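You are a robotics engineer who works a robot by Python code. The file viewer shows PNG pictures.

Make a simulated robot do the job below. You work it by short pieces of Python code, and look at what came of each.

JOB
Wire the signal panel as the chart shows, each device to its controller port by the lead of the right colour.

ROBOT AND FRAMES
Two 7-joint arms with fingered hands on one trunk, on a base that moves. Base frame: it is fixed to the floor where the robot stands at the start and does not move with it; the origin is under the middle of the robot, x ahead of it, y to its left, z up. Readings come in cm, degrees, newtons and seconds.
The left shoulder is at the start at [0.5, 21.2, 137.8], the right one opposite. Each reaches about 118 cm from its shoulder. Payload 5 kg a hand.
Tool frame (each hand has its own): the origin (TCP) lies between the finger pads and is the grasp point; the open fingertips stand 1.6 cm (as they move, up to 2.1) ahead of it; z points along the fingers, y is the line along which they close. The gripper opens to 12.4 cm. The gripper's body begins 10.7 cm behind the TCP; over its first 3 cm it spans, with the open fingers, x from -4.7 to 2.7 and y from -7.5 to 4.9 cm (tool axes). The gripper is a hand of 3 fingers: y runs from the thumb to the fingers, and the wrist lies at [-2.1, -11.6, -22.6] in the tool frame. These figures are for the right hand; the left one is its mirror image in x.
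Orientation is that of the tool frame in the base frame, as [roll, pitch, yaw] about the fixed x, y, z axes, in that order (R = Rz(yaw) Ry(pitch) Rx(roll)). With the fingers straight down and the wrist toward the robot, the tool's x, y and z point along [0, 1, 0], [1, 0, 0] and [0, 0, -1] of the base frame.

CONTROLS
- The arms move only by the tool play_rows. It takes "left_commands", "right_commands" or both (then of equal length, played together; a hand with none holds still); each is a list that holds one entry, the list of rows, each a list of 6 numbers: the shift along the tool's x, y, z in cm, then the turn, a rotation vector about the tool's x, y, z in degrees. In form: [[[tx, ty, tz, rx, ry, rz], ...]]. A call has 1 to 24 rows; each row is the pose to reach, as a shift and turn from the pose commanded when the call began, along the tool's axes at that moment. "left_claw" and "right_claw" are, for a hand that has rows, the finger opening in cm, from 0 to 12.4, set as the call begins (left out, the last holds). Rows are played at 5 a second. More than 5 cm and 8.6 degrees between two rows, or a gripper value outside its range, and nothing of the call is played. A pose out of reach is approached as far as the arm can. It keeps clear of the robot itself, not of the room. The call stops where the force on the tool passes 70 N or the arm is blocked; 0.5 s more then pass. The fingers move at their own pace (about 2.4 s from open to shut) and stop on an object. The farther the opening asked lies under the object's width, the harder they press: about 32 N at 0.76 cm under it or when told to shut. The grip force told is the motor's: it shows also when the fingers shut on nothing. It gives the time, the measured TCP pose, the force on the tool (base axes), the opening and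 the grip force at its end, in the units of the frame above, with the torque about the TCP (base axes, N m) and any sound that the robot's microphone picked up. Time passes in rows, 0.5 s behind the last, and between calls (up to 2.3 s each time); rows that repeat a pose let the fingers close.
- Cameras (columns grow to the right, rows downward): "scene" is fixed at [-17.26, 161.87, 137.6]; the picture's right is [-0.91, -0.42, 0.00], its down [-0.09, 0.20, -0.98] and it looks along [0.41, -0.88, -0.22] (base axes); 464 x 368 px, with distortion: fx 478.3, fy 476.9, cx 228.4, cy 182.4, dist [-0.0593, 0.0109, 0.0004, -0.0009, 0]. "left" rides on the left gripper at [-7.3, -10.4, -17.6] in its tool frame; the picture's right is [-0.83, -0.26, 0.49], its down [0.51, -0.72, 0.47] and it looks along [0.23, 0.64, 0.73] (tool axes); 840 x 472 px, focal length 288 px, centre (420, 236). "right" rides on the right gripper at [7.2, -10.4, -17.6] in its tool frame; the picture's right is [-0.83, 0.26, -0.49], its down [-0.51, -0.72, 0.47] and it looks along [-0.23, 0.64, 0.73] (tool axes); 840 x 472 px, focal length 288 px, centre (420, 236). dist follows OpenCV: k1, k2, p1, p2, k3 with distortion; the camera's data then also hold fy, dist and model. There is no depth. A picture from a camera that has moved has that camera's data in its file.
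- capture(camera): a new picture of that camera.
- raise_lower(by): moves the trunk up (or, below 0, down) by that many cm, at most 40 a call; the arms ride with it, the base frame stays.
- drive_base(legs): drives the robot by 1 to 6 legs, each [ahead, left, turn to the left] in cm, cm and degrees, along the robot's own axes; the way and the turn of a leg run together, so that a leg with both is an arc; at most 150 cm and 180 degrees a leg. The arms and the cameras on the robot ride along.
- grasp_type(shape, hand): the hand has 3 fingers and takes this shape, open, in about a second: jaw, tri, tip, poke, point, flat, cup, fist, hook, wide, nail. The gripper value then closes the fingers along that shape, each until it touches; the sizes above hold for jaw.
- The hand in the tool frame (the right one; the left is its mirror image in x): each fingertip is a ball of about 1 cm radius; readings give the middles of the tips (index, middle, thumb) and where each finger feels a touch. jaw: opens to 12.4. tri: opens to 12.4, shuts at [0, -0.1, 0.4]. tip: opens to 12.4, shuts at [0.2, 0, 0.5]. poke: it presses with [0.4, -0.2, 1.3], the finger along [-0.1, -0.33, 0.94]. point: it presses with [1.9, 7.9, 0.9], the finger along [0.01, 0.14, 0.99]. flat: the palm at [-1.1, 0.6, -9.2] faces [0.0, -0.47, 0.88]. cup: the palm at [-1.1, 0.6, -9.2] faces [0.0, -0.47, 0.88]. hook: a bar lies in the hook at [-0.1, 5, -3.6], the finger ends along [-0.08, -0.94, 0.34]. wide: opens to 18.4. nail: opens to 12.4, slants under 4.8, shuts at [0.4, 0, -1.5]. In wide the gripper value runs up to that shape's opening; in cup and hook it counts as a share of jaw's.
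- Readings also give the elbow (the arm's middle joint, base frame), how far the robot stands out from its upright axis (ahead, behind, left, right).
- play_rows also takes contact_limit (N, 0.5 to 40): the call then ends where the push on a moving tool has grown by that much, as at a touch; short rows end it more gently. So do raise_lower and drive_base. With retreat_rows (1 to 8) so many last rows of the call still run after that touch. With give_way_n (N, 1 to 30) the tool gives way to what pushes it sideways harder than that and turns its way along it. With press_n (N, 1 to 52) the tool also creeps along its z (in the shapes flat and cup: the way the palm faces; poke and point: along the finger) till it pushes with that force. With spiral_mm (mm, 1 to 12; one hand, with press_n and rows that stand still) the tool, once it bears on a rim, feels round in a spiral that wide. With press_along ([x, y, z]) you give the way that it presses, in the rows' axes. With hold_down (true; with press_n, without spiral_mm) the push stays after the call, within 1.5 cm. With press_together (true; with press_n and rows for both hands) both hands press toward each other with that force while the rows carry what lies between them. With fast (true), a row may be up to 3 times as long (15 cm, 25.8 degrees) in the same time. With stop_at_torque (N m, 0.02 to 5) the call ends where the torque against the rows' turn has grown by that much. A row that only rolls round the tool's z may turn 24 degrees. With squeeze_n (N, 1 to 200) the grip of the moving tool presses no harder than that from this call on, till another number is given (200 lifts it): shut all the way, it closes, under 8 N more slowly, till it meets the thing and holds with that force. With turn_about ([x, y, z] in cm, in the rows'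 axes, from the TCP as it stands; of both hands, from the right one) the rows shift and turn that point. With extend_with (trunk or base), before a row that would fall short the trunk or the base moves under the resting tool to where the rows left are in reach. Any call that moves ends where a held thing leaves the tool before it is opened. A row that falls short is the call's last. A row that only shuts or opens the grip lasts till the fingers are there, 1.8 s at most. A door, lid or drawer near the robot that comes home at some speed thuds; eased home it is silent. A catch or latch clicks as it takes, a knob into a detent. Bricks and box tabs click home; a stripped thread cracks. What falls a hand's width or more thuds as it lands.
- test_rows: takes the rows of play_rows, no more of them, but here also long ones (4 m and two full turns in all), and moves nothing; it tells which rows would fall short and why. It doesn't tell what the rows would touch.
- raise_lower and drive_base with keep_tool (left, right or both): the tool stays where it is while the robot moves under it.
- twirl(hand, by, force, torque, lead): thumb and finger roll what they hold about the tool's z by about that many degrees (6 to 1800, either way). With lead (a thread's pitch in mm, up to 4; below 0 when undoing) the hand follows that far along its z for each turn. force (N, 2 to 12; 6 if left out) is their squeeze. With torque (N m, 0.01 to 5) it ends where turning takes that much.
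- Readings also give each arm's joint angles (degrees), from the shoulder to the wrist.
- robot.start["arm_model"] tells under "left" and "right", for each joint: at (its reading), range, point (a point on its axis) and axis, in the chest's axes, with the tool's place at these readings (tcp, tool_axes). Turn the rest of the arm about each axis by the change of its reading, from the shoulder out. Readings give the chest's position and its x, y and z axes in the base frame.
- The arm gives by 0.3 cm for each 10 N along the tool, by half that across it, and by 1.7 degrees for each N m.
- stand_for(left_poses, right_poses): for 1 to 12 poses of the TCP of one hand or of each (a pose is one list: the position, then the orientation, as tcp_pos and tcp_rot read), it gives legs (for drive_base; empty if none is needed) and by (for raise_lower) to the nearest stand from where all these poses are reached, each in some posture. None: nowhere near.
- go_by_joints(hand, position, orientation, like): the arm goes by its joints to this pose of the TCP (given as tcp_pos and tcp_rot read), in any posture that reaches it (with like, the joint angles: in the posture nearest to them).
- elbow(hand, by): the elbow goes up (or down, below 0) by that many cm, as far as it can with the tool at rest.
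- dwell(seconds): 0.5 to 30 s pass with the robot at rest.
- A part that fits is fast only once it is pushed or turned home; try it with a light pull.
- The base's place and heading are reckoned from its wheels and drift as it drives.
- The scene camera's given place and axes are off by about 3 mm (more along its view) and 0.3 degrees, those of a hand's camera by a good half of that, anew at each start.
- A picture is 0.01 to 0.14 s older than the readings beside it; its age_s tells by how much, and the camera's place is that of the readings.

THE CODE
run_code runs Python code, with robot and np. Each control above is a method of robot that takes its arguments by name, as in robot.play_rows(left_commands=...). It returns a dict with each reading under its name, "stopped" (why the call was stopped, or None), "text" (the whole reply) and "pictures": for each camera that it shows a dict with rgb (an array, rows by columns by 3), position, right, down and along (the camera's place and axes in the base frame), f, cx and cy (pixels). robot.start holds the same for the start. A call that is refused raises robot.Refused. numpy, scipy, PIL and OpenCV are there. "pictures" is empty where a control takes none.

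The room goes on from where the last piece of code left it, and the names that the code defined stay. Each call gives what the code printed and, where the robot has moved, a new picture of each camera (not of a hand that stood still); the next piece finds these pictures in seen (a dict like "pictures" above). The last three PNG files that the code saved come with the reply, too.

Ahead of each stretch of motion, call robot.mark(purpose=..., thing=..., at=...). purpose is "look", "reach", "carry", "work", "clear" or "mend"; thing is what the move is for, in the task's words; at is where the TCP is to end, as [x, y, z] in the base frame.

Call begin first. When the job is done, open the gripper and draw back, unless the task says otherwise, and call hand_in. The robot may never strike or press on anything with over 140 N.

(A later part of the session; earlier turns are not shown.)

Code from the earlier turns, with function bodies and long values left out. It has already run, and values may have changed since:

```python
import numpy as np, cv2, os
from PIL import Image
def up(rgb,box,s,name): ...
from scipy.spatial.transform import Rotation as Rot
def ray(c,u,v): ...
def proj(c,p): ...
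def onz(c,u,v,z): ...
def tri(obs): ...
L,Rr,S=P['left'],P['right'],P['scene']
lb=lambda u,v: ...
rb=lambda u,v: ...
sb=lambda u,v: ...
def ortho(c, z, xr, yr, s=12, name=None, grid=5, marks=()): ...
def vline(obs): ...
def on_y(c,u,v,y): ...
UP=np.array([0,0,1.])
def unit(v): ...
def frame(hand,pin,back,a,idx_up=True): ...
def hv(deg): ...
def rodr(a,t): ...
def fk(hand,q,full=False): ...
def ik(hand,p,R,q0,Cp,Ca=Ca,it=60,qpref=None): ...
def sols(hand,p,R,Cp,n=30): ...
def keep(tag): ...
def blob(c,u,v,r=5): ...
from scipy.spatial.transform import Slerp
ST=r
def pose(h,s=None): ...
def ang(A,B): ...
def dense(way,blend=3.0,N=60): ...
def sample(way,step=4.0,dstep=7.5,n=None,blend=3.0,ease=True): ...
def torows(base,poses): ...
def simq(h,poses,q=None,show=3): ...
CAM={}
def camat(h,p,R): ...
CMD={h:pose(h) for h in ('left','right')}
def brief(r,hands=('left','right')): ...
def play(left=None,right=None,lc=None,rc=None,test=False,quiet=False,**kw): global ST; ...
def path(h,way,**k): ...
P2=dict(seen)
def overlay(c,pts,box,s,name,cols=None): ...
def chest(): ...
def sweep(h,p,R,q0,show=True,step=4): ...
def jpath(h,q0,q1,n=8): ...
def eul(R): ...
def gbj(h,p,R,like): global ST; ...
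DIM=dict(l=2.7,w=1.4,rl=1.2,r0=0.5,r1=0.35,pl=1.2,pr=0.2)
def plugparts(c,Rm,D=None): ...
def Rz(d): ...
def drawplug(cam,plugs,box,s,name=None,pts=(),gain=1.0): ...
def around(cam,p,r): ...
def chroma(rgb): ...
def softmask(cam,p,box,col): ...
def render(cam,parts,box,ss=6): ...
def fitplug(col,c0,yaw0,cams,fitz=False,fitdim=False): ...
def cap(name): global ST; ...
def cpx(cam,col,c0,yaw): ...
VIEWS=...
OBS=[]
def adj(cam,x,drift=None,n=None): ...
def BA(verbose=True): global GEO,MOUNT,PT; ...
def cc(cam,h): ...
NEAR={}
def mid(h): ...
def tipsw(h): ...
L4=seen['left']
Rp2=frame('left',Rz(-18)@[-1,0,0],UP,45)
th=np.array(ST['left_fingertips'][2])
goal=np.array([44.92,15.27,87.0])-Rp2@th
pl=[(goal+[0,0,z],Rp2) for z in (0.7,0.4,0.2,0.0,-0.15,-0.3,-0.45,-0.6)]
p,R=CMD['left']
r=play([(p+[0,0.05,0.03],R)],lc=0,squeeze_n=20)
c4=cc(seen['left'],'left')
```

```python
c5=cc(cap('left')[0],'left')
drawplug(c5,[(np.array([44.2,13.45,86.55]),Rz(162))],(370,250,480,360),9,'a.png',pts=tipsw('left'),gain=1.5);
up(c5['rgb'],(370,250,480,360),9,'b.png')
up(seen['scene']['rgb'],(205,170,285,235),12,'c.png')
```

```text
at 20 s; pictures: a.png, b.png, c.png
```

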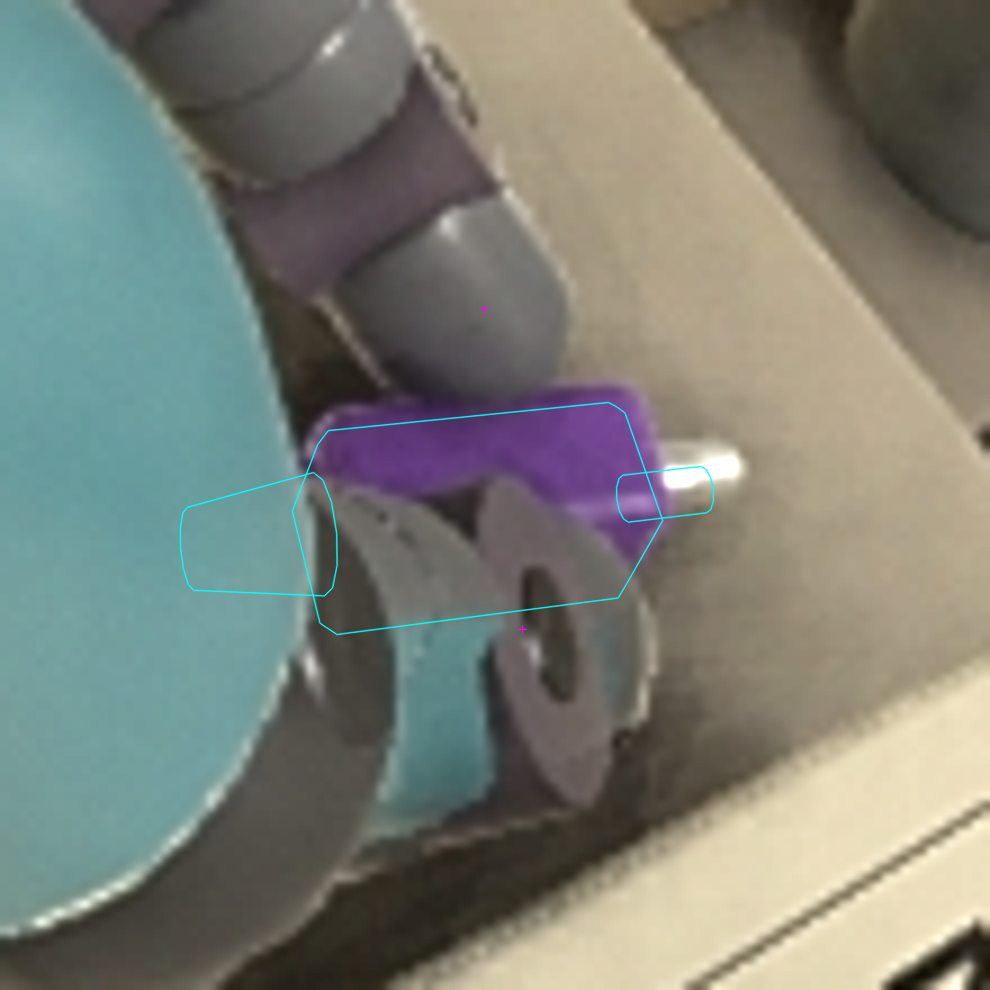

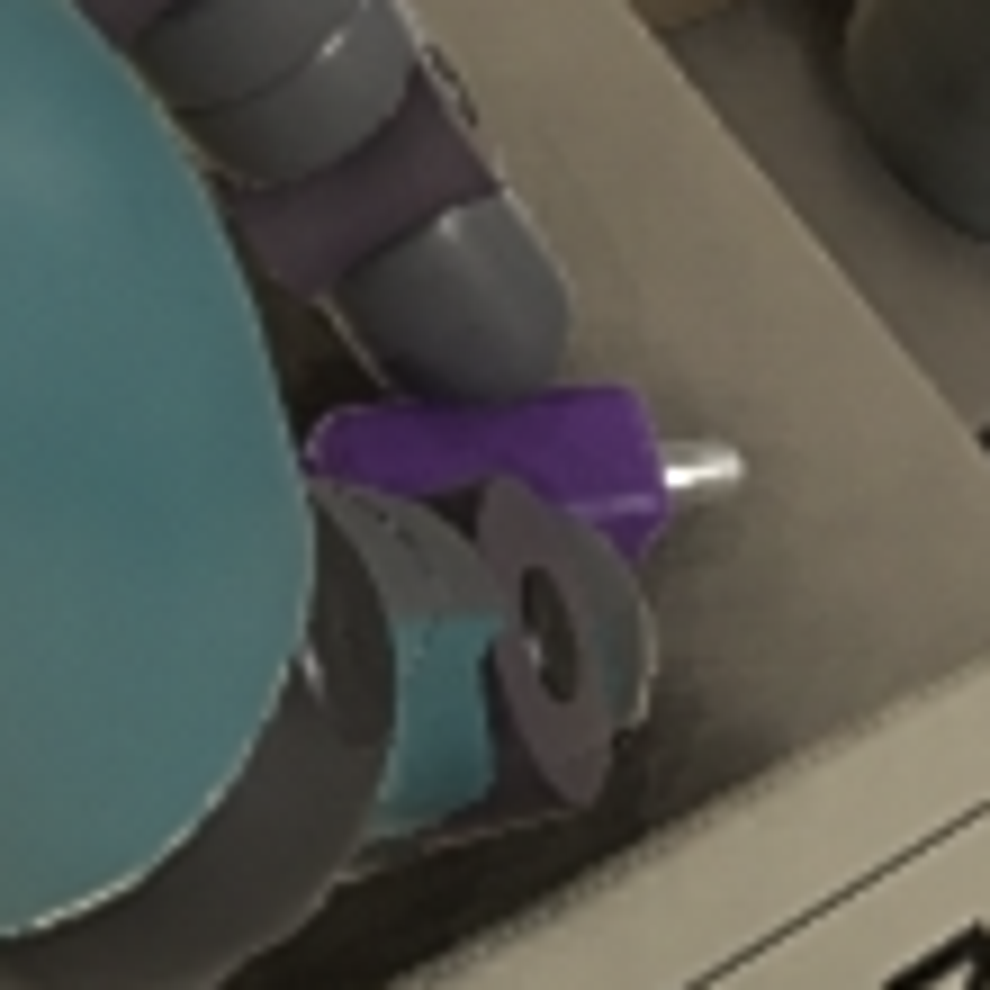

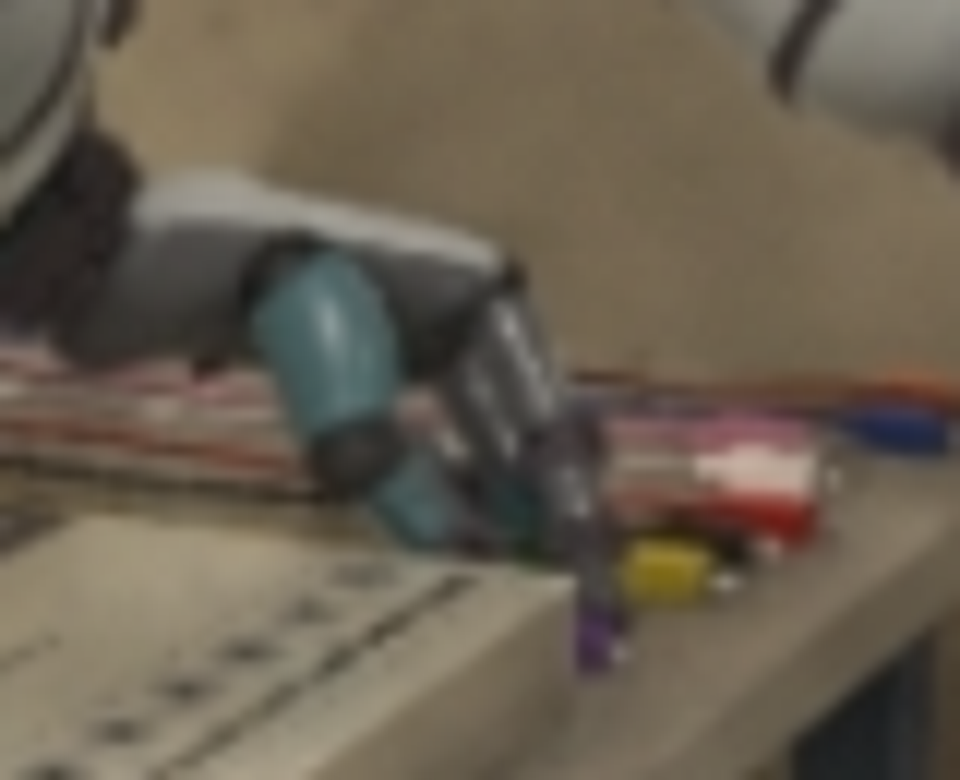

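```python
robot.mark(purpose='mend',thing='purple lead, near plug: deeper grip',at=[44.55,13.2,87.3])
def rollabout(R,axis,deg): return Rot.from_rotvec(unit(axis)*np.radians(deg)).as_matrix()@R
pin=Rz(-18)@np.array([-1.,0,0])
Rp3=rollabout(Rp2,pin,-2.5); print('index dz',(Rp3@[0,1.5,0])[2])
p,R=pose('left'); 
r=play([(p+[0,0.03,0],Rp3)]*2,lc=2.1); print(r['left_fingertips'],tipsw('left'))
def dn(h): return [float(x) for x in CMD[h][1].T@np.array([0,0,-1.])]
r=play([CMD['left']]*5,press_n=3,press_along=dn('left')); print(r['left_fingertips'],tipsw('left'))
```

```text
index dz -0.06542908104800405
left err [0.01 0.07 0.06] 0.27
t 21.3 stopped: None
left p [44.57, 13.17, 87.74] rot [-176.5, 44.8, -15.3] F [0.1, 0.8, -0.5] w 1.76 g 0.1 q [75.2, 20.9, -100.7, 78.4, 128.3, -76.8, -46.1] elb [42.9, 52.73, 119.88]
  | left joints allow a turn about the tool's z of: [80.0, -70.0]
[[-0.33, 1.6, 0.46], [1.38, -0.43, -6.61], [0.02, -2.3, 0.3]] [array([43.55, 11.82, 87.58]), array([50.02, 11.7 , 91.47]), array([45.09, 15.43, 87.61])]
left err [ 0.03 -0.06 -0.08] 0.15
t 22.6 stopped: None
left p [44.59, 13.04, 87.6] rot [-176.6, 45.0, -15.5] F [-1.4, 0.7, 3.6] w 2.24 g 0.1 q [75.0, 20.8, -100.6, 78.1, 128.3, -76.9, -46.4] elb [43.14, 52.8, 119.61]
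  | left_mean force: [-0.13, -0.11, 1.51]
  | left_touch: [[0.4, 2.12, 1.41], -, -]
  | right_mean force: [-0.02, 0.14, -0.19]
  | left joints allow a turn about the tool's z of: [80.0, -70.0]
[[-0.24, 1.98, 0.47], [1.32, -0.47, -5.74], [-0.07, -2.16, 0.23]] [array([43.51, 11.32, 87.35]), array([49.45, 11.83, 90.74]), array([45.05, 15.16, 87.58])]
at 23 s; pictures: scene, left
```

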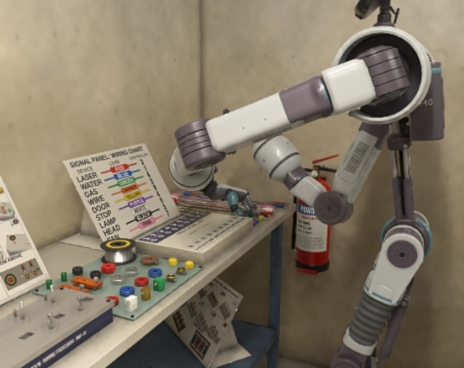

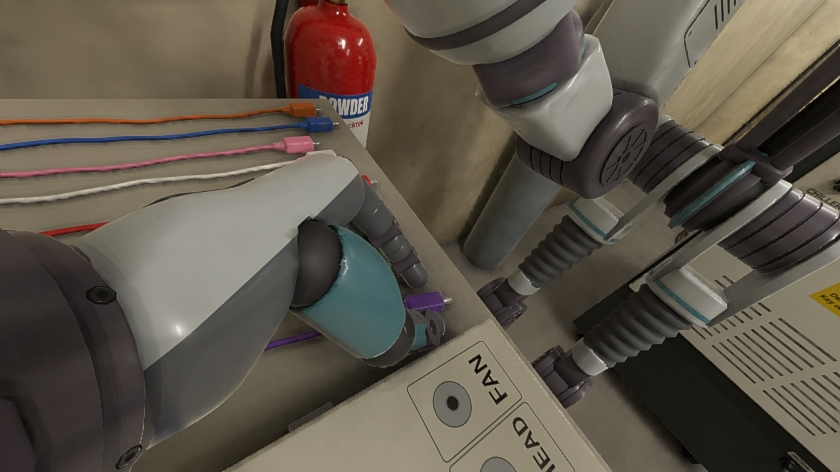

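```python
p,R=CMD['left']; Rp4=rollabout(Rp2,pin,0.0)
r=play([(p+[0,0.15,-0.08],Rp4)]*8,lc=0,squeeze_n=20,press_n=3,press_along=dn('left')); print(r['left_fingertips'],tipsw('left'))
c5=cc(cap('left')[0],'left')
up(c5['rgb'],(370,250,480,360),9,'b.png')
```

```text
left err [0.05 0.13 0.04] 0.1
t 24.6 stopped: None
left p [44.64, 13.32, 87.56] rot [180.0, 45.0, -17.9] F [1.2, 0.2, 1.8] w 1.01 g 20.0 q [74.0, 21.4, -99.5, 77.6, 129.2, -77.6, -48.6] elb [42.56, 52.8, 119.09]
  | left_mean force: [0.5, 0.52, 3.03]
  | left_touch: [[-0.4, 0.58, 0.54], -, [-0.09, -0.89, 0.41]]
  | right_mean force: [-0.07, 0.05, 0.07]
  | left joints allow a turn about the tool's z of: [80.0, -70.0]
[[-0.47, 1.17, 0.51], [1.27, -0.45, -7.01], [-0.15, -1.61, 0.36]] [array([43.62, 12.42, 87.53]), array([50.35, 11.95, 91.62]), array([44.79, 14.96, 87.41])]
at 25 s; pictures: scene, left, b.png
```

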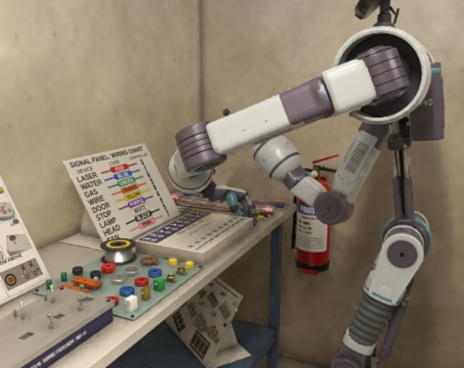

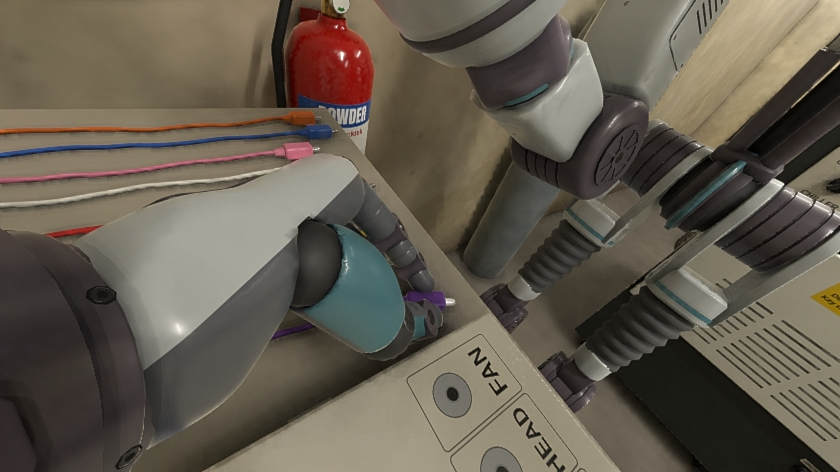

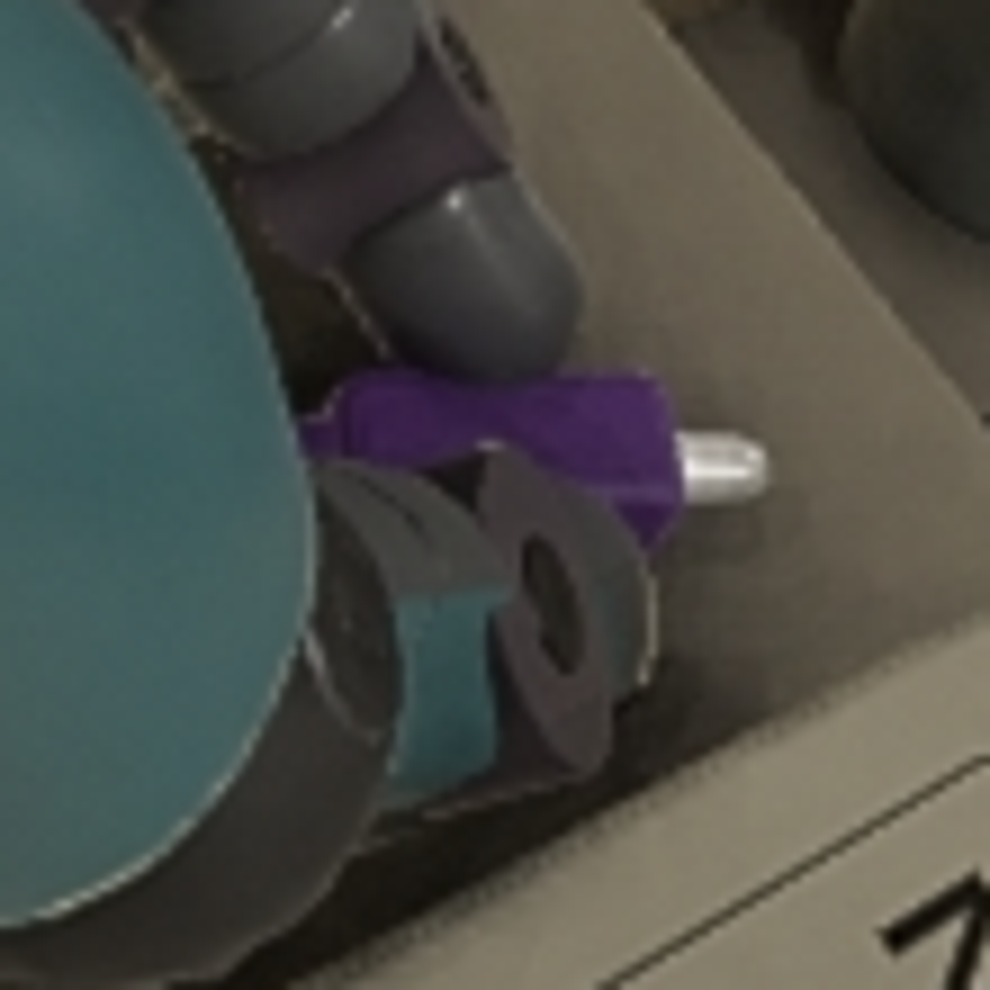

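```python
print('now'); sweep('right',*pose('right'),ST['right_joint angles'])
print('pick'); sweep('right',(70.3,13.5,87.6),frame('right',(1,0,0),UP,42),[40,10,-40,90,-30,-80,130])
print('ins h90'); sweep('right',(60.2,39,92),frame('right',-UP,hv(90),45),[60,0,-70,80,-30,-80,60])
print('ins h-90'); sweep('right',(60.2,39,92),frame('right',-UP,hv(-90),45),[80,5,-95,61,-48,75,29]);
```

```text
now
[  80.   54.  -93.  116.   22. -100.  169.] [ 30. -40. 129.]
[  67.   53.  -76.  116.   16. -103.  161.] [ 28. -39. 123.]
[  54.   50.  -60.  116.    8. -105.  152.] [ 26. -38. 116.]
[  43.   44.  -45.  116.   -0. -106.  141.] [ 24. -35. 110.]
[  34.   36.  -32.  116.  -10. -105.  129.] [ 21. -30. 103.]
[  28.   25.  -20.  116.  -20. -101.  116.] [ 19. -22.  98.]
[ 25.  12. -10. 116. -30. -95. 103.] [ 18. -13.  94.]
[ 23.  -2.   0. 116. -38. -87.  91.] [17. -2. 93.]
[ 25. -15.  10. 116. -45. -77.  80.] [18.  9. 95.]
pick
[  60.   19.  -84.   91.    7. -110.  171.] [ 37. -16. 110.]
[  50.   17.  -71.   91.   -6. -110.  159.] [ 33. -14. 104.]
[  41.   13.  -58.   91.  -20. -108.  148.] [ 28. -11.  99.]
[  32.    6.  -46.   91.  -33. -103.  138.] [23. -6. 95.]
[ 25.  -2. -34.  91. -45. -95. 128.] [18.  1. 93.]
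[ 19. -13. -22.  91. -57. -85. 120.] [14.  9. 93.]
ins h90
no ik
ins h-90
[ 102.   -2. -143.   65.   11.   65.   -6.] [ 48.   1. 139.]
[  96.    3. -131.   65.   -6.   64.    3.] [ 48.  -3. 135.]
[  90.    8. -117.   65.  -22.   66.   12.] [ 48.  -6. 130.]
[  83.   10. -103.   65.  -37.   70.   20.] [ 47.  -8. 125.]
[ 75.  11. -88.  65. -52.  76.  26.] [ 45.  -9. 120.]
[ 66.  10. -73.  65. -66.  84.  31.] [ 42.  -8. 114.]
[ 59.   6. -58.  65. -80.  93.  33.] [ 39.  -5. 109.]
[ 52.   1. -43.  65. -94. 102.  34.] [ 36.  -1. 106.]
[  47.   -6.  -29.   65. -108.  111.   32.] [ 33.   4. 103.]
at 25 s; pictures: none, as the robot has not moved
```

```python
print('gauge',tri([(cc(L4,'left'),353,12),(S,316,171)]))
print('handle tip',[on_y(S,338,155,y) for y in (-28,-33,-38)])
def fams(h,p,R,C=None,zmin=108,n=24):
    C=chest()[0] if C is None else C
    s=sols(h,p,R,C,n); out={}
    for m,q,E in s:
        k=(q[5]>0)
        if q[2]>30 or E[2]<zmin: continue
        if k not in out: out[k]=(m,q,E)
    return out
for nm,h,p,R in [('L far 0','left',(70,13,87.6),frame('left',hv(0),UP,45)),('L far -30','left',(68,8,87.6),frame('left',hv(-30),UP,45)),('L far -60','left',(62,5,87.6),frame('left',hv(-60),UP,45)),('L far -90','left',(55,5,87.6),frame('left',hv(-90),UP,45)),
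   ('L ins -90 y50','left',(60,50,92),frame('left',-UP,hv(-90),45)),('L ins -90 y20','left',(60,20,92),frame('left',-UP,hv(-90),45)),('L ins 90 y50','left',(60,50,92),frame('left',-UP,hv(90),45)),('L ins 90 y20','left',(60,20,92),frame('left',-UP,hv(90),45)),
   ('R far -15','right',(86.5,-16,87.6),frame('right',hv(0),UP,45)),('R far 0','right',(75,0,87.6),frame('right',hv(0),UP,45)),('R far -30','right',(68,5,87.6),frame('right',hv(-30),UP,45)),
   ('R near 9','right',(45,9,87.6),frame('right',hv(180),UP,45)),('R near -16','right',(44,-16,87.6),frame('right',hv(180),UP,45)),
   ('R ins -90 d50','right',(47.7,50,92),frame('right',-UP,hv(-90),45)),('R ins -90 d20','right',(47.7,20,92),frame('right',-UP,hv(-90),45))]:
    print(nm)
    for k,(m,q,E) in fams(h,p,R,zmin=100).items(): print('     ',round(m),np.round(q),np.round(E))
```

```text
gauge (array([ 32.5 , -33.08,  97.14]), [0.49, 0.49])
handle tip [array([ 22.47, -28.  , 106.  ]), array([ 23.52, -33.  , 105.17]), array([ 24.57, -38.  , 104.34])]
L far 0
      0 [  73.    8. -103.   83.   24. -109. -172.] [ 44.  42. 117.]
L far -30
      4 [  83.   11. -119.   96. -160.   89.    4.] [ 46.  45. 124.]
L far -60
      22 [ 65.  26. -99. 106.  -3. -70. 150.] [ 38.  57. 113.]
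L far -90
      33 [ 62.  36. -95. 111.   2. -41. 125.] [ 34.  64. 114.]
L ins -90 y50
      19 [  83.   49. -110.  115.   19.  -96.   65.] [ 33.  73. 128.]
      0 [  26.   35.  -37.  115.  164.   97. -163.] [ 16.  65. 100.]
L ins -90 y20
      6 [  86.   12. -113.  100.   37. -109.   78.] [ 47.  46. 127.]
L ins 90 y50
      21 [  95.   46. -126.   68.  -30.   91.  -14.] [ 36.  72. 134.]
L ins 90 y20
      33 [ 75.  33. -89.  77. -50.  82.  18.] [ 40.  62. 122.]
      0 [  44.   17.  -31.   77.   89. -115. -150.] [ 31.  51. 103.]
R far -15
      25 [ 50.  32. -55.  75.  -4. -79. 147.] [ 31. -26. 108.]
      3 [  75.   37.  -99.   75. -161.   76.  -10.] [ 38. -29. 122.]
R far 0
      5 [  99.   16. -142.   93.   45.  -80. -153.] [ 47. -14. 137.]
      0 [  71.   31.  -98.   93. -164.   97.   -1.] [ 39. -25. 118.]
R far -30
      10 [  89.   11. -125.   84. -118.  105.   38.] [ 47. -10. 129.]
      4 [  83.   15. -116.   84.   54. -111. -146.] [ 46. -12. 125.]
R near 9
      34 [ 62.  41. -83.  88. -58.  76. 138.] [ 32. -32. 116.]
      31 [  74.   41. -101.   88.  133.  -69.  -48.] [ 36. -32. 122.]
R near -16
      30 [ 72.  58. -98.  81. 133. -85. -65.] [ 26. -42. 125.]
      20 [  90.   53. -127.   81.  -32.   77.  106.] [ 31. -40. 132.]
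R ins -90 d50
      30 [ 70.   7. -88.  79. -61.  65.  41.] [ 43.  -5. 116.]
      0 [ 108.  -14. -147.   79. -152.  -50.  168.] [ 46.  10. 143.]
R ins -90 d20
      41 [  83.   38. -106.   98.  -44.   63.   21.] [ 39. -30. 127.]
      14 [  39.   27.  -42.   98.   98. -101. -140.] [ 26. -22. 102.]
at 25 s; pictures: none, as the robot has not moved
```

```python
RRp=frame('right',hv(15),UP,43)
res=sweep('right',(70,-12,104),RRp,ST['right_joint angles'],show=False)
q1,E=min(res,key=lambda x:abs(x[1][1]+11)+ (100 if x[1][2]>105 else 0)); print(q1,E)
jpath('right',ST['right_joint angles'],q1,4)
robot.mark(purpose='reach',thing='purple lead, far plug',at=[70,-12,104])
r=gbj('right',np.array([70,-12,104.]),RRp,q1)
robot.mark(purpose='carry',thing='purple lead, near plug to STOP',at=[47.7,31.4,92])
p,R=CMD['left']
pl=[(p+[0,-0.1,0.5],R),(p+[0,-0.2,1.3],R)]+sample([(p+[0,-0.2,1.3],R),(np.array([41,13.1,92.]),R),(np.array([30,13.2,92.]),R)],step=2.5)
r=play(pl)
```

```text
[ 21.44  11.74  -5.64 118.18 -19.23 -87.17  90.73] [ 15.49 -12.6   93.1 ]
[ 69.9 -14.3 104.9] z [ 0.71  0.   -0.71] wrist [ 53.  -3. 119.] elb [17.  5. 94.]
[ 70.6 -13.8 105.5] z [ 0.72  0.06 -0.7 ] wrist [ 52.  -4. 120.] elb [17. -1. 93.]
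[ 70.7 -12.9 105.2] z [ 0.7   0.12 -0.7 ] wrist [ 51.  -4. 120.] elb [16. -7. 93.]
[ 70. -12. 104.] z [ 0.66  0.18 -0.73] wrist [ 51.  -5. 119.] elb [ 15. -13.  93.]
err [4.06 4.33 6.08] 9.2098096079539
t 27.6 stopped: stopped (right hand): the arm was blocked (forearm on something outside); the commanded pose is now the measured one
right p [74.06, -7.67, 110.08] rot [178.3, -52.1, 17.1] F [-0.2, 0.1, -0.5] w 2.29 g 0.0 q [31.7, 27.6, -24.2, 117.1, -12.8, -89.4, 114.7] elb [21.25, -24.03, 99.93]
  | left_touch: [[-0.3, 0.52, 0.49], -, [-0.2, -0.79, 0.26]]
  | the right forearm leant on something, up to 35 N
  | stops so far: 1
  | stopped (right hand): the arm was blocked (forearm on something outside); the commanded pose is now the measured one
left err [ 0.05 -0.13 -0.06] 0.0
t 30.1 stopped: None
left p [30.05, 13.07, 91.94] rot [180.0, 45.0, -17.9] F [0.6, -0.5, 0.3] w 0.96 g 9.0 q [74.9, 29.5, -102.7, 104.4, 123.9, -64.1, -34.7] elb [40.52, 59.51, 120.62]
  | left_touch: [[-0.31, 0.54, 0.47], -, [-0.21, -0.81, 0.38]]
  | left joints allow a turn about the tool's z of: [140.0, -150.0]
  | stops so far: 1
at 30 s; pictures: scene, right, left
```

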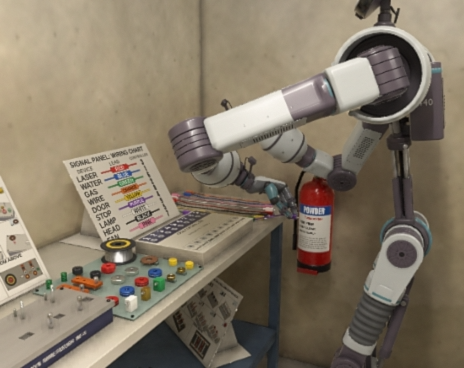

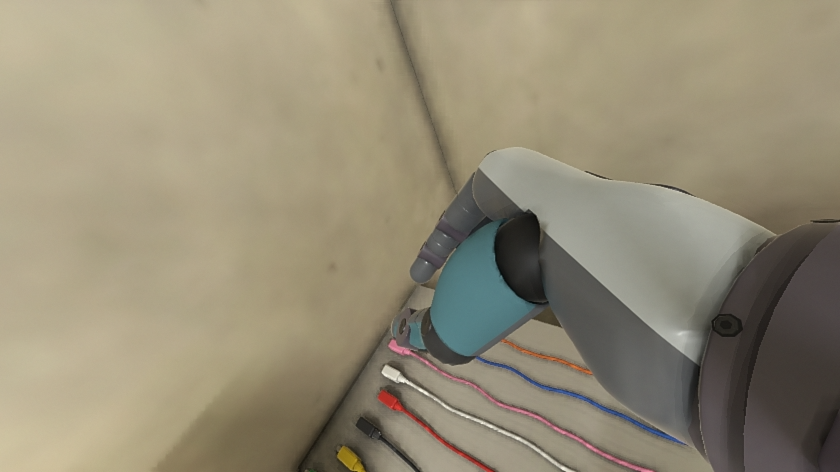

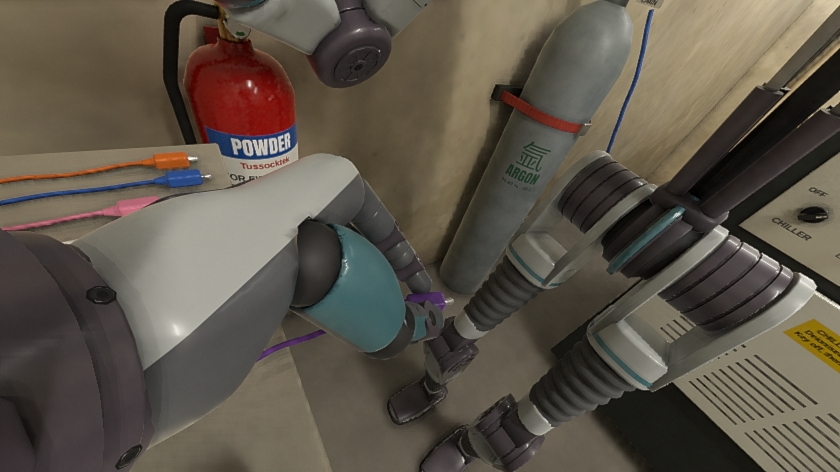

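```python
a=np.hstack([np.asarray(P2['scene']['rgb'])[130:290,270:380],np.asarray(seen['scene']['rgb'])[130:290,270:380]])
up(a,(0,0,220,160),6,'a.png')
overlay(seen['scene'],[[72.4,13.6,86.8],[70,13.6,86.8]],(140,170,310,260),8,'b.png')
up(seen['left']['rgb'],(140,0,440,200),4,'c.png')
print(ST['left_fingertips'])
```

```text
[[-0.32, 1.25, 0.53], [1.32, -0.28, -7.19], [-0.23, -1.81, 0.37]]
at 30 s; pictures: a.png, b.png, c.png
```

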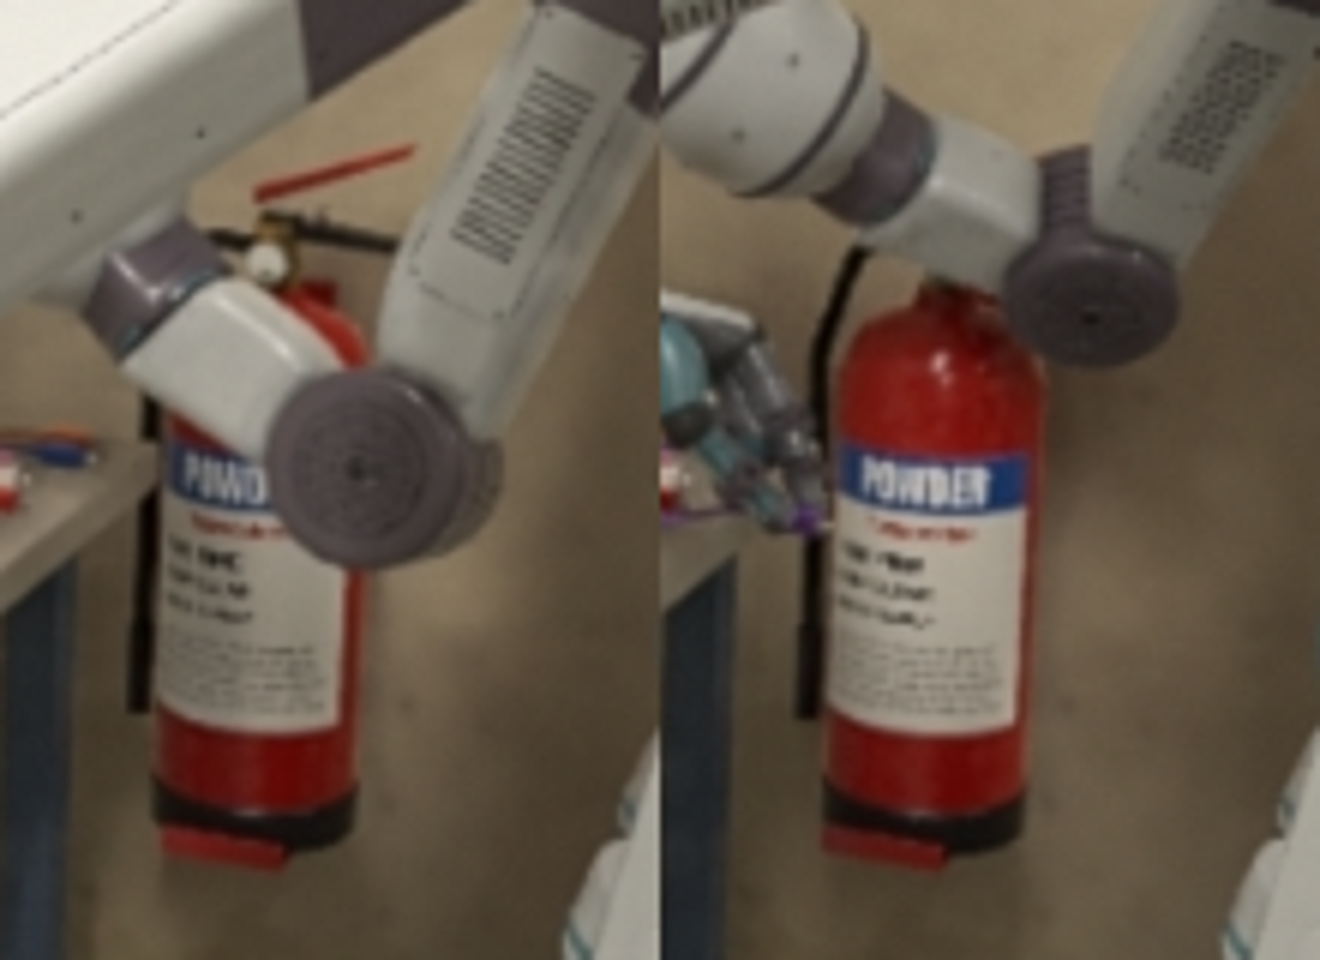

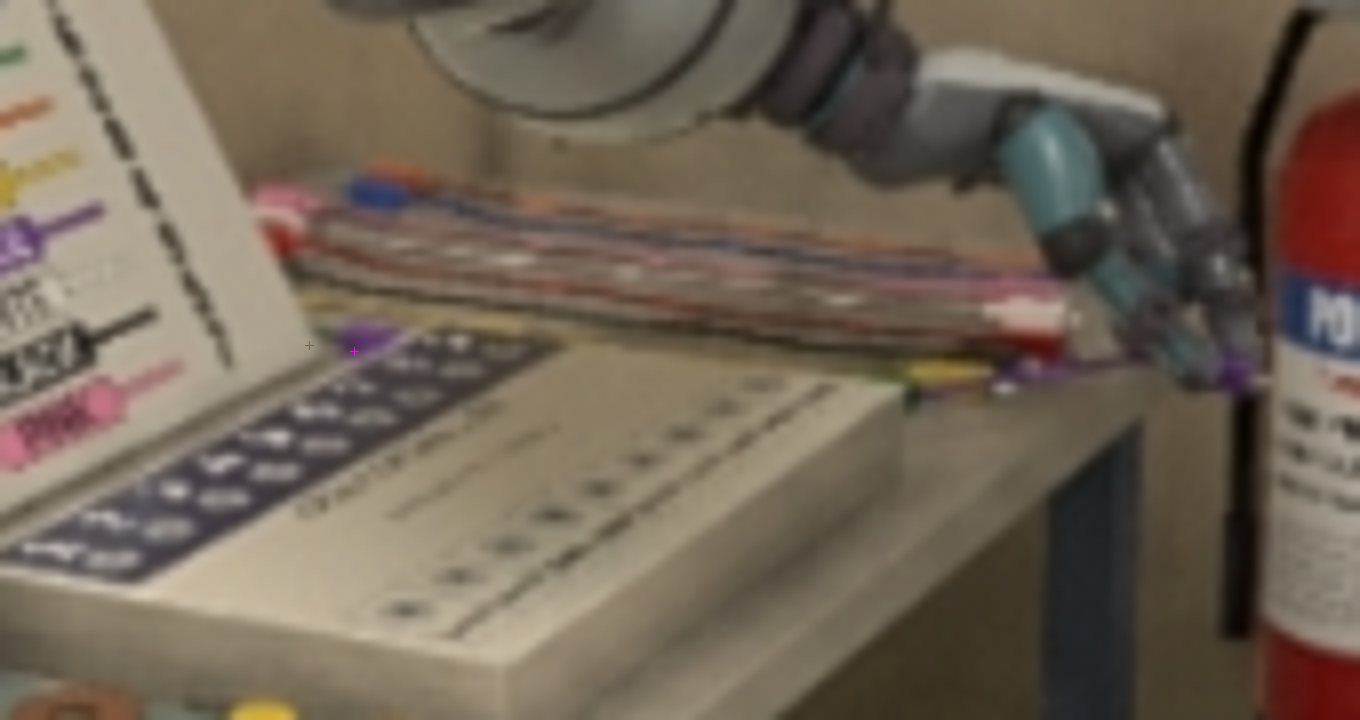

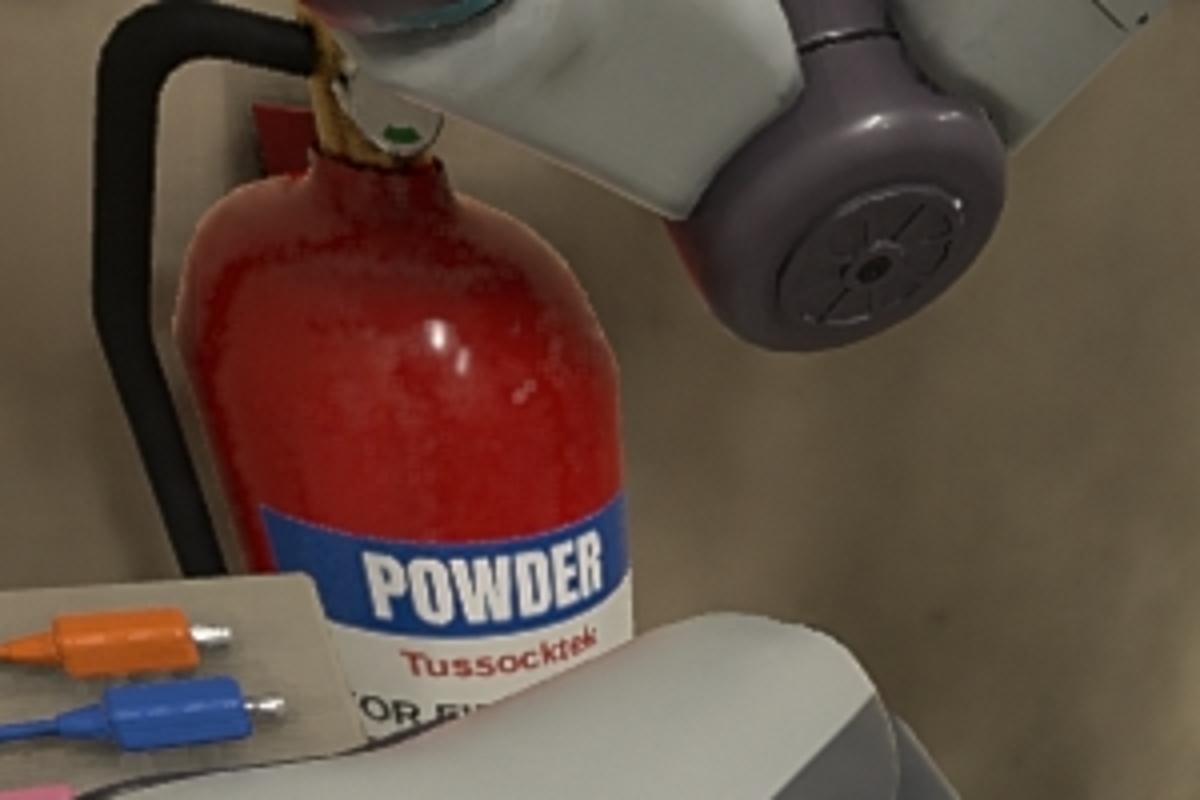

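```python
def toolcam(h,cam):
    """camera in the tool frame (mount adjusted), with that picture"""
    c=dict(CAM[h]); c.update(f=288.2,cx=420.,cy=236.); c=adj(c,MOUNT[h]); c['rgb']=cam['rgb']; return c
# refine CAM from several resting pictures
for h,cam in (('left',seen['left']),('right',seen['right'])):
    cam=cap(h)[0]; p,R=pose(h); print(h,R.T@(cam['position']-p),R.T@cam['right'],R.T@cam['along'],'|',CAM[h]['position'])
cl=cap('left')[0]; tc=toolcam('left',cl)
def plugR(pitch,yaw=0,roll=0,h='left'):
    s=-1 if h=='left' else 1
    a=np.radians(pitch); pin=np.array([s*np.cos(a),0,np.sin(a)]); y=np.array([0,1.,0]); B=np.column_stack([pin,y,np.cross(pin,y)])
    return B@Rot.from_euler('zx',[yaw,roll],degrees=True).as_matrix()
DIM.update(l=2.7,w=1.3,pl=0.8,pr=0.25)
ims=[drawplug(tc,[(np.array(c),plugR(a))],(390,275,470,330),12,None,gain=1.4) for c,a in (([0.2,-0.28,0.85],45),([0.05,-0.28,0.8],45))]
Image.fromarray(np.vstack(ims)).save('a.png')
```

```text
left [ -7.18 -10.63 -17.47] [-0.83 -0.26  0.49] [0.23 0.64 0.73] | [ -7.31 -10.33 -17.48]
right [  7.24 -10.4  -17.77] [-0.83  0.26 -0.49] [-0.23  0.64  0.73] | [  7.11 -10.25 -17.56]
at 30 s; pictures: a.png
```

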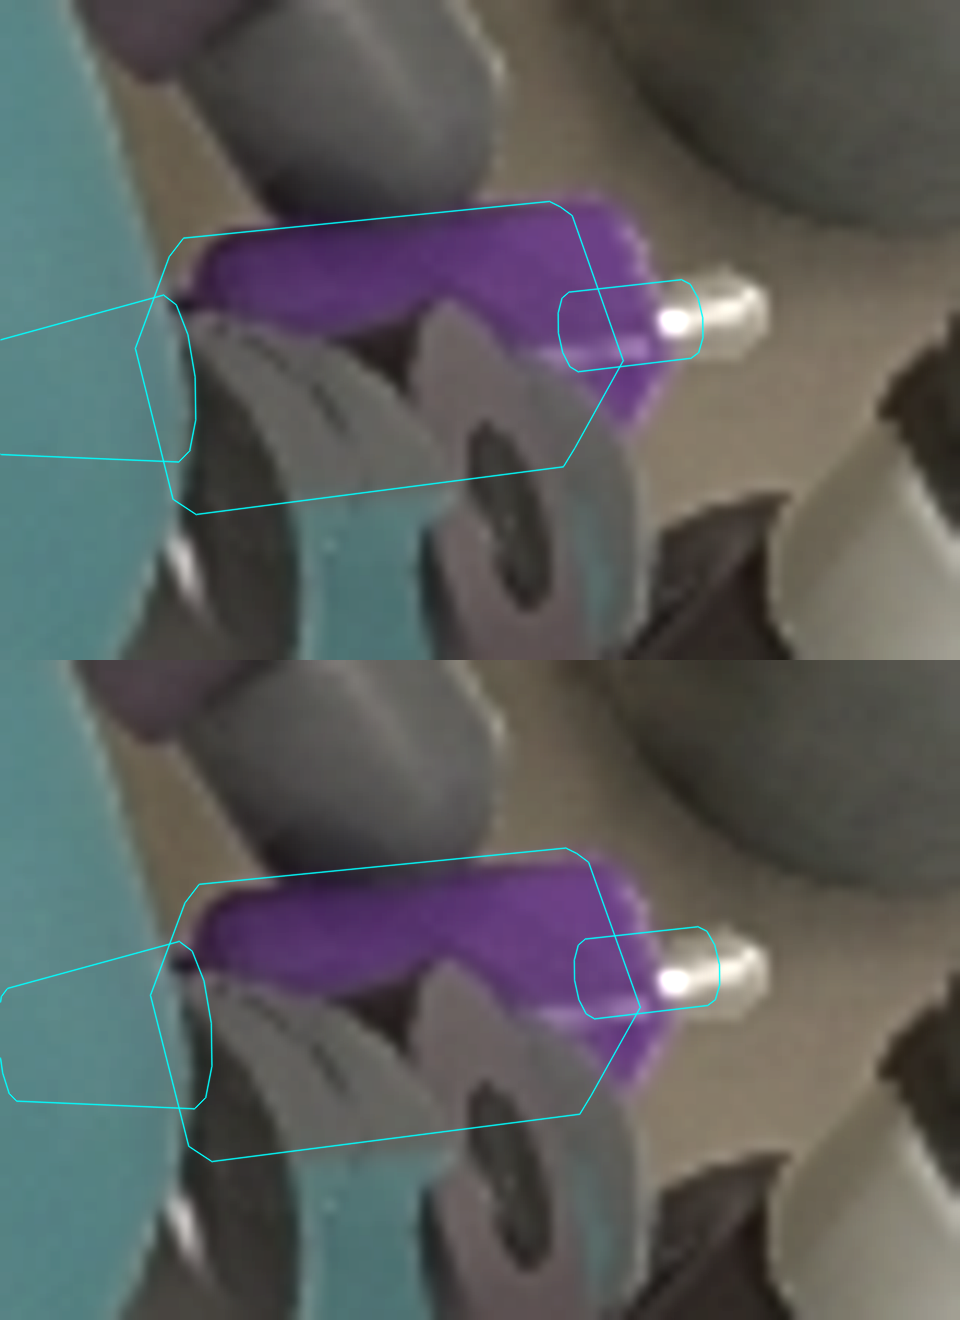

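```python
CAM['left']['position']=np.array([-7.27,-10.42,-17.55]); CAM['right']['position']=np.array([7.2,-10.38,-17.62])
ZS=89.95
DEV=dict(red=1,blue=2,green=3,orange=4,yellow=5,purple=6,white=7,black=8,pink=9)
PORT=dict(red=3,blue=1,green=6,orange=2,yellow=8,purple=4,white=9,black=5,pink=7)
def sock(n): p=PT[n].copy(); p[2]=ZS; return p
TIP={'left':np.array([-1.62,-0.3,2.5])}
RIa=frame('left',-UP,hv(90),45)
def tcpfor(h,R,pt): return np.array(pt,float)-R@TIP[h]
hov=tcpfor('left',RIa,sock('d6')+[0,0,2.5]); print(sock('d6'),hov)
p,R=CMD['left']; Sx=Slerp([0,1],Rot.from_matrix([R,RIa]))
pl=path('left',[((36,19,101),Sx(0.4).as_matrix()),(hov+[-1,-1,4],Sx(0.92).as_matrix()),(hov,RIa)],step=3.5)
simq('left',pl)
pr=path('right',[((70,0,108),RRp)],n=len(pl)); simq('right',pr,show=5)
t=play(pl,pr,test=True)
```

```text
[47.72 31.42 89.95] [47.42 32.04 95.36]
0 True [  75.   30. -102.  105.  124.  -65.  -37.] elbow [ 40.  60. 121.] wrist [ 50.  19. 108.]
3 True [ 77.  36. -96. 111. 123. -68. -55.] elbow [ 39.  64. 123.] wrist [ 51.  23. 114.]
6 True [ 77.  42. -90. 114. 123. -72. -76.] elbow [ 37.  68. 125.] wrist [ 52.  28. 119.]
9 True [  74.   48.  -85.  112.  124.  -76. -102.] elbow [ 33.  72. 124.] wrist [ 55.  34. 119.]
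12 True [  70.   53.  -80.  108.  125.  -81. -131.] elbow [ 29.  75. 124.] wrist [ 57.  41. 118.]
15 True [  65.   54.  -78.  101.  125.  -84. -157.] elbow [ 27.  76. 122.] wrist [ 59.  46. 113.]
0 True [ 32.  28. -24. 117. -13. -90. 115.] elbow [ 21. -24. 100.] wrist [ 52.  -1. 122.]
5 True [ 32.  26. -26. 118. -14. -95. 113.] elbow [ 22. -22. 100.] wrist [ 52.   2. 122.]
10 True [ 33.  23. -29. 118. -15. -99. 112.] elbow [ 23. -20.  99.] wrist [ 51.   4. 123.]
15 True [  34.   22.  -31.  119.  -16. -104.  112.] elbow [ 24. -19.  99.] wrist [ 51.   7. 123.]
every row is in reach
left fingertips at the last pose, as now bent (base frame): [[46.1, 31.9, 94.7], [47.7, 36.2, 101.3], [49.1, 31.9, 94.9]]
right fingertips at the last pose, as now bent (base frame): [[70.9, -1.9, 107.9], [65.0, -0.7, 111.4], [69.5, 2.6, 107.9]]
at 30 s; pictures: scene
```

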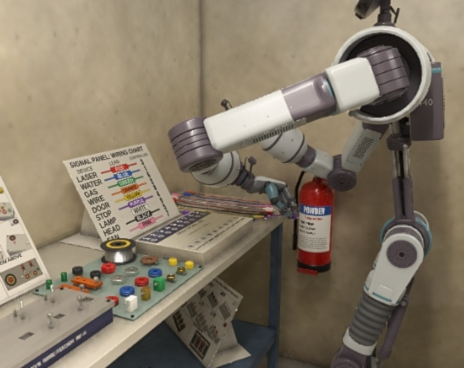

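```python
robot.mark(purpose='mend',thing='right elbow away from the extinguisher',at=[74,-7.7,110])
ST=robot.elbow(hand='right',by=-4); brief(ST,['right']); CMD['right']=pose('right')
assert not ST['stopped']
robot.mark(purpose='carry',thing='purple lead, near plug to STOP',at=[float(x) for x in hov])
pr=path('right',[((70,0,108),RRp)],n=len(pl))
r=play(pl,pr); print(r['left_fingertips'])
```

```text
t 31.8 stopped: None
right p [73.86, -7.54, 110.12] rot [178.5, -52.1, 16.9] F [0.2, -0.4, 0.2] w 2.29 g 0.0 q [27.7, 17.2, -15.0, 117.1, -18.6, -86.3, 103.4] elb [19.96, -16.54, 95.78]
  | left_touch: [[-0.35, 0.57, 0.49], -, [-0.17, -0.88, 0.4]]
  | stops so far: 1
left err [-0.04  0.02 -0.03] 0.0
right err [ 0.02 -0.04  0.02] 0.21
t 36.2 stopped: None
left p [47.38, 32.06, 95.33] rot [180.0, -45.0, -90.0] F [-0.3, -0.2, 1.2] w 1.01 g 9.5 q [64.6, 54.3, -77.5, 101.4, 124.9, -84.0, -157.3] elb [27.27, 75.93, 122.08]
right p [70.02, -0.04, 108.02] rot [-179.9, -43.1, 15.1] F [-0.7, -0.2, 0.1] w 2.29 g 0.1 q [29.0, 11.1, -21.5, 118.7, -24.5, -99.3, 99.9] elb [21.09, -11.09, 95.28]
  | left_touch: [[-0.36, 0.6, 0.52], -, [-0.14, -0.83, 0.45]]
  | left joints allow a turn about the tool's z of: [30.0, -170.0]
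  | right joints allow a turn about the tool's z of: [60.0, -360.0]
  | stops so far: 1
[[-0.32, 1.25, 0.53], [1.22, -0.26, -7.21], [-0.04, -1.64, 0.31]]
at 36 s; pictures: scene, right, left
```

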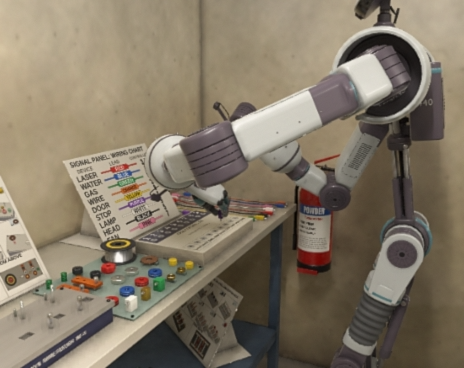

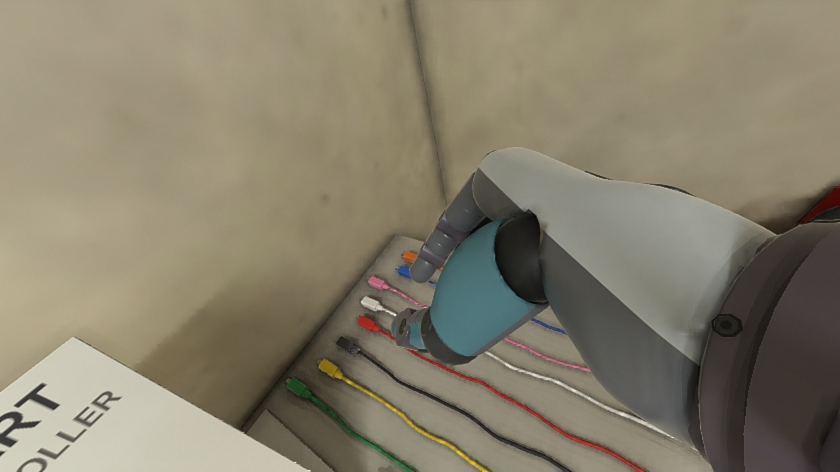

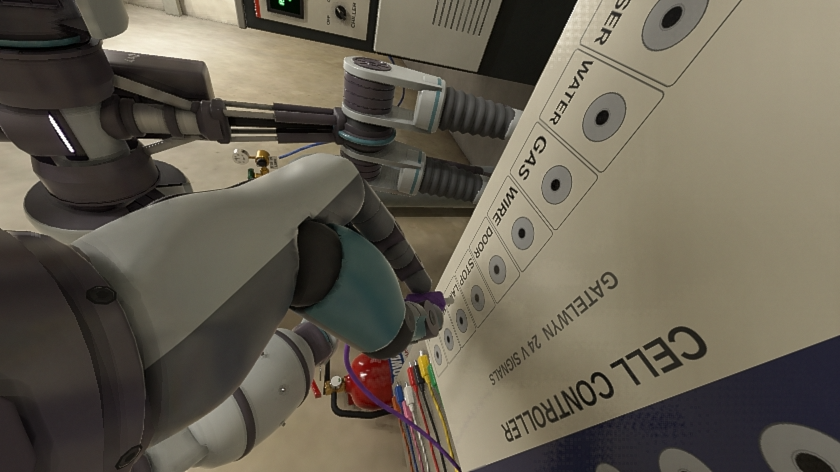

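```python
L6=cap('left')[0]; R6=cap('right')[0]
VIEWS['L6']=(L6,'left',1); VIEWS['L4']=(L4,'left',1); VIEWS['R6']=(R6,'right',1)
for k,(u,v,rr) in {1:(671,17,14),2:(603,117,10),3:(556,184,7),4:(522,232,5),5:(497,268,4),6:(477,297,4),7:(461,320,3)}.items():
    b=np.array(blob(L6,u,v,r=rr)); OBS.append(('L6','d%d'%k,b,0.4)); print(k,b,proj(cc(L6,'left'),PT['d%d'%k]))
OBS.append(('L4','d9',np.array(blob(L4,443,405,r=9)),0.4))
for col in ('green','yellow','black','red','pink'):
    uv,c,y=cpx(cc(R6,'right'),col,PT['far_'+col],0); OBS.append(('R6','far_'+col,uv,0.5)); print(col,c,round(y,1))
BA()
ZS=GEO[4]
c6=cc(L6,'left'); p,R=pose('left'); tip=p+R@TIP['left']
overlay(c6,[tip,sock('d6'),sock('d6')+[0,0,1],sock('d6')+[0,0,2],sock('d6')+[0,0,2.5]],(390,260,510,350),10,'a.png')
up(seen['scene']['rgb'],(130,160,300,270),8,'b.png')
```

```text
1 [671.49  16.74] [678.68  12.11]
2 [601.66 117.21] [607.05 114.45]
3 [554.85 184.48] [559.15 182.89]
4 [521.42 232.91] [524.87 231.87]
5 [496.12 269.18] [499.12 268.67]
6 [476.45 297.81] [479.06 297.32]
7 [460.84 320.37] [463.   320.27]
green [89.51 10.1  86.57] 1.4
yellow [87.06  6.03 86.57] -0.0
black [87.16  2.13 86.57] 10.6
red [86.17 -1.91 86.57] -0.8
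pink [89.35 -8.83 86.57] 0.8
mount {'left': array([ 0.09, -0.05, -0.12, -0.02,  0.07, -0.12]), 'right': array([ 0.15,  0.22,  0.03, -0.24,  0.16,  0.04])} drift [-0.05 -0.08 -0.06] geo [60.15 47.68 35.16  3.79 90.01 -0.07 86.73]
sd [0.05 0.07 0.07 0.09 0.08 0.08 0.16 0.22 0.14 0.23 0.17 0.13 0.1  0.14 0.09 0.04 0.05 0.04 0.01 0.08 0.09 0.16]
L0 12 0.13 [-0.02  0.03 -0.1   0.03  0.05  0.01]
R0 9 0.33 [ 0.02 -0.03  0.01 -0.02 -0.03 -0.02]
L1 15 0.34 [-0.   -0.    0.1  -0.03 -0.02  0.01]
R1 9 0.23 [-0.03  0.01 -0.02  0.01  0.04 -0.  ]
L2 15 0.15 [ 0.03 -0.04 -0.01 -0.03 -0.03  0.01]
R3 3 0.1 [-0.    0.03 -0.01  0.02  0.01  0.01]
L3 1 0.05 [-0.05 -0.02  0.01 -0.01  0.02  0.  ]
L6 7 0.09 [ 0.03  0.02  0.    0.01 -0.    0.02]
L4 1 0.03 [ 0.    0.03 -0.    0.01 -0.   -0.  ]
R6 5 0.2 [ 0.01 -0.03  0.01 -0.02 -0.01 -0.01]
far_black [87.03  2.1  86.73]
far_blue [ 85.63 -12.81  86.73]
far_green [89.42 10.03 86.73]
far_orange [ 86.45 -16.05  86.73]
far_pink [89.33 -8.88 86.73]
far_purple [86.98 13.54 86.73]
far_red [86.18 -1.99 86.73]
far_white [87.93 -5.11 86.73]
far_yellow [87.02  5.96 86.73]
at 36 s; pictures: a.png, b.png
```

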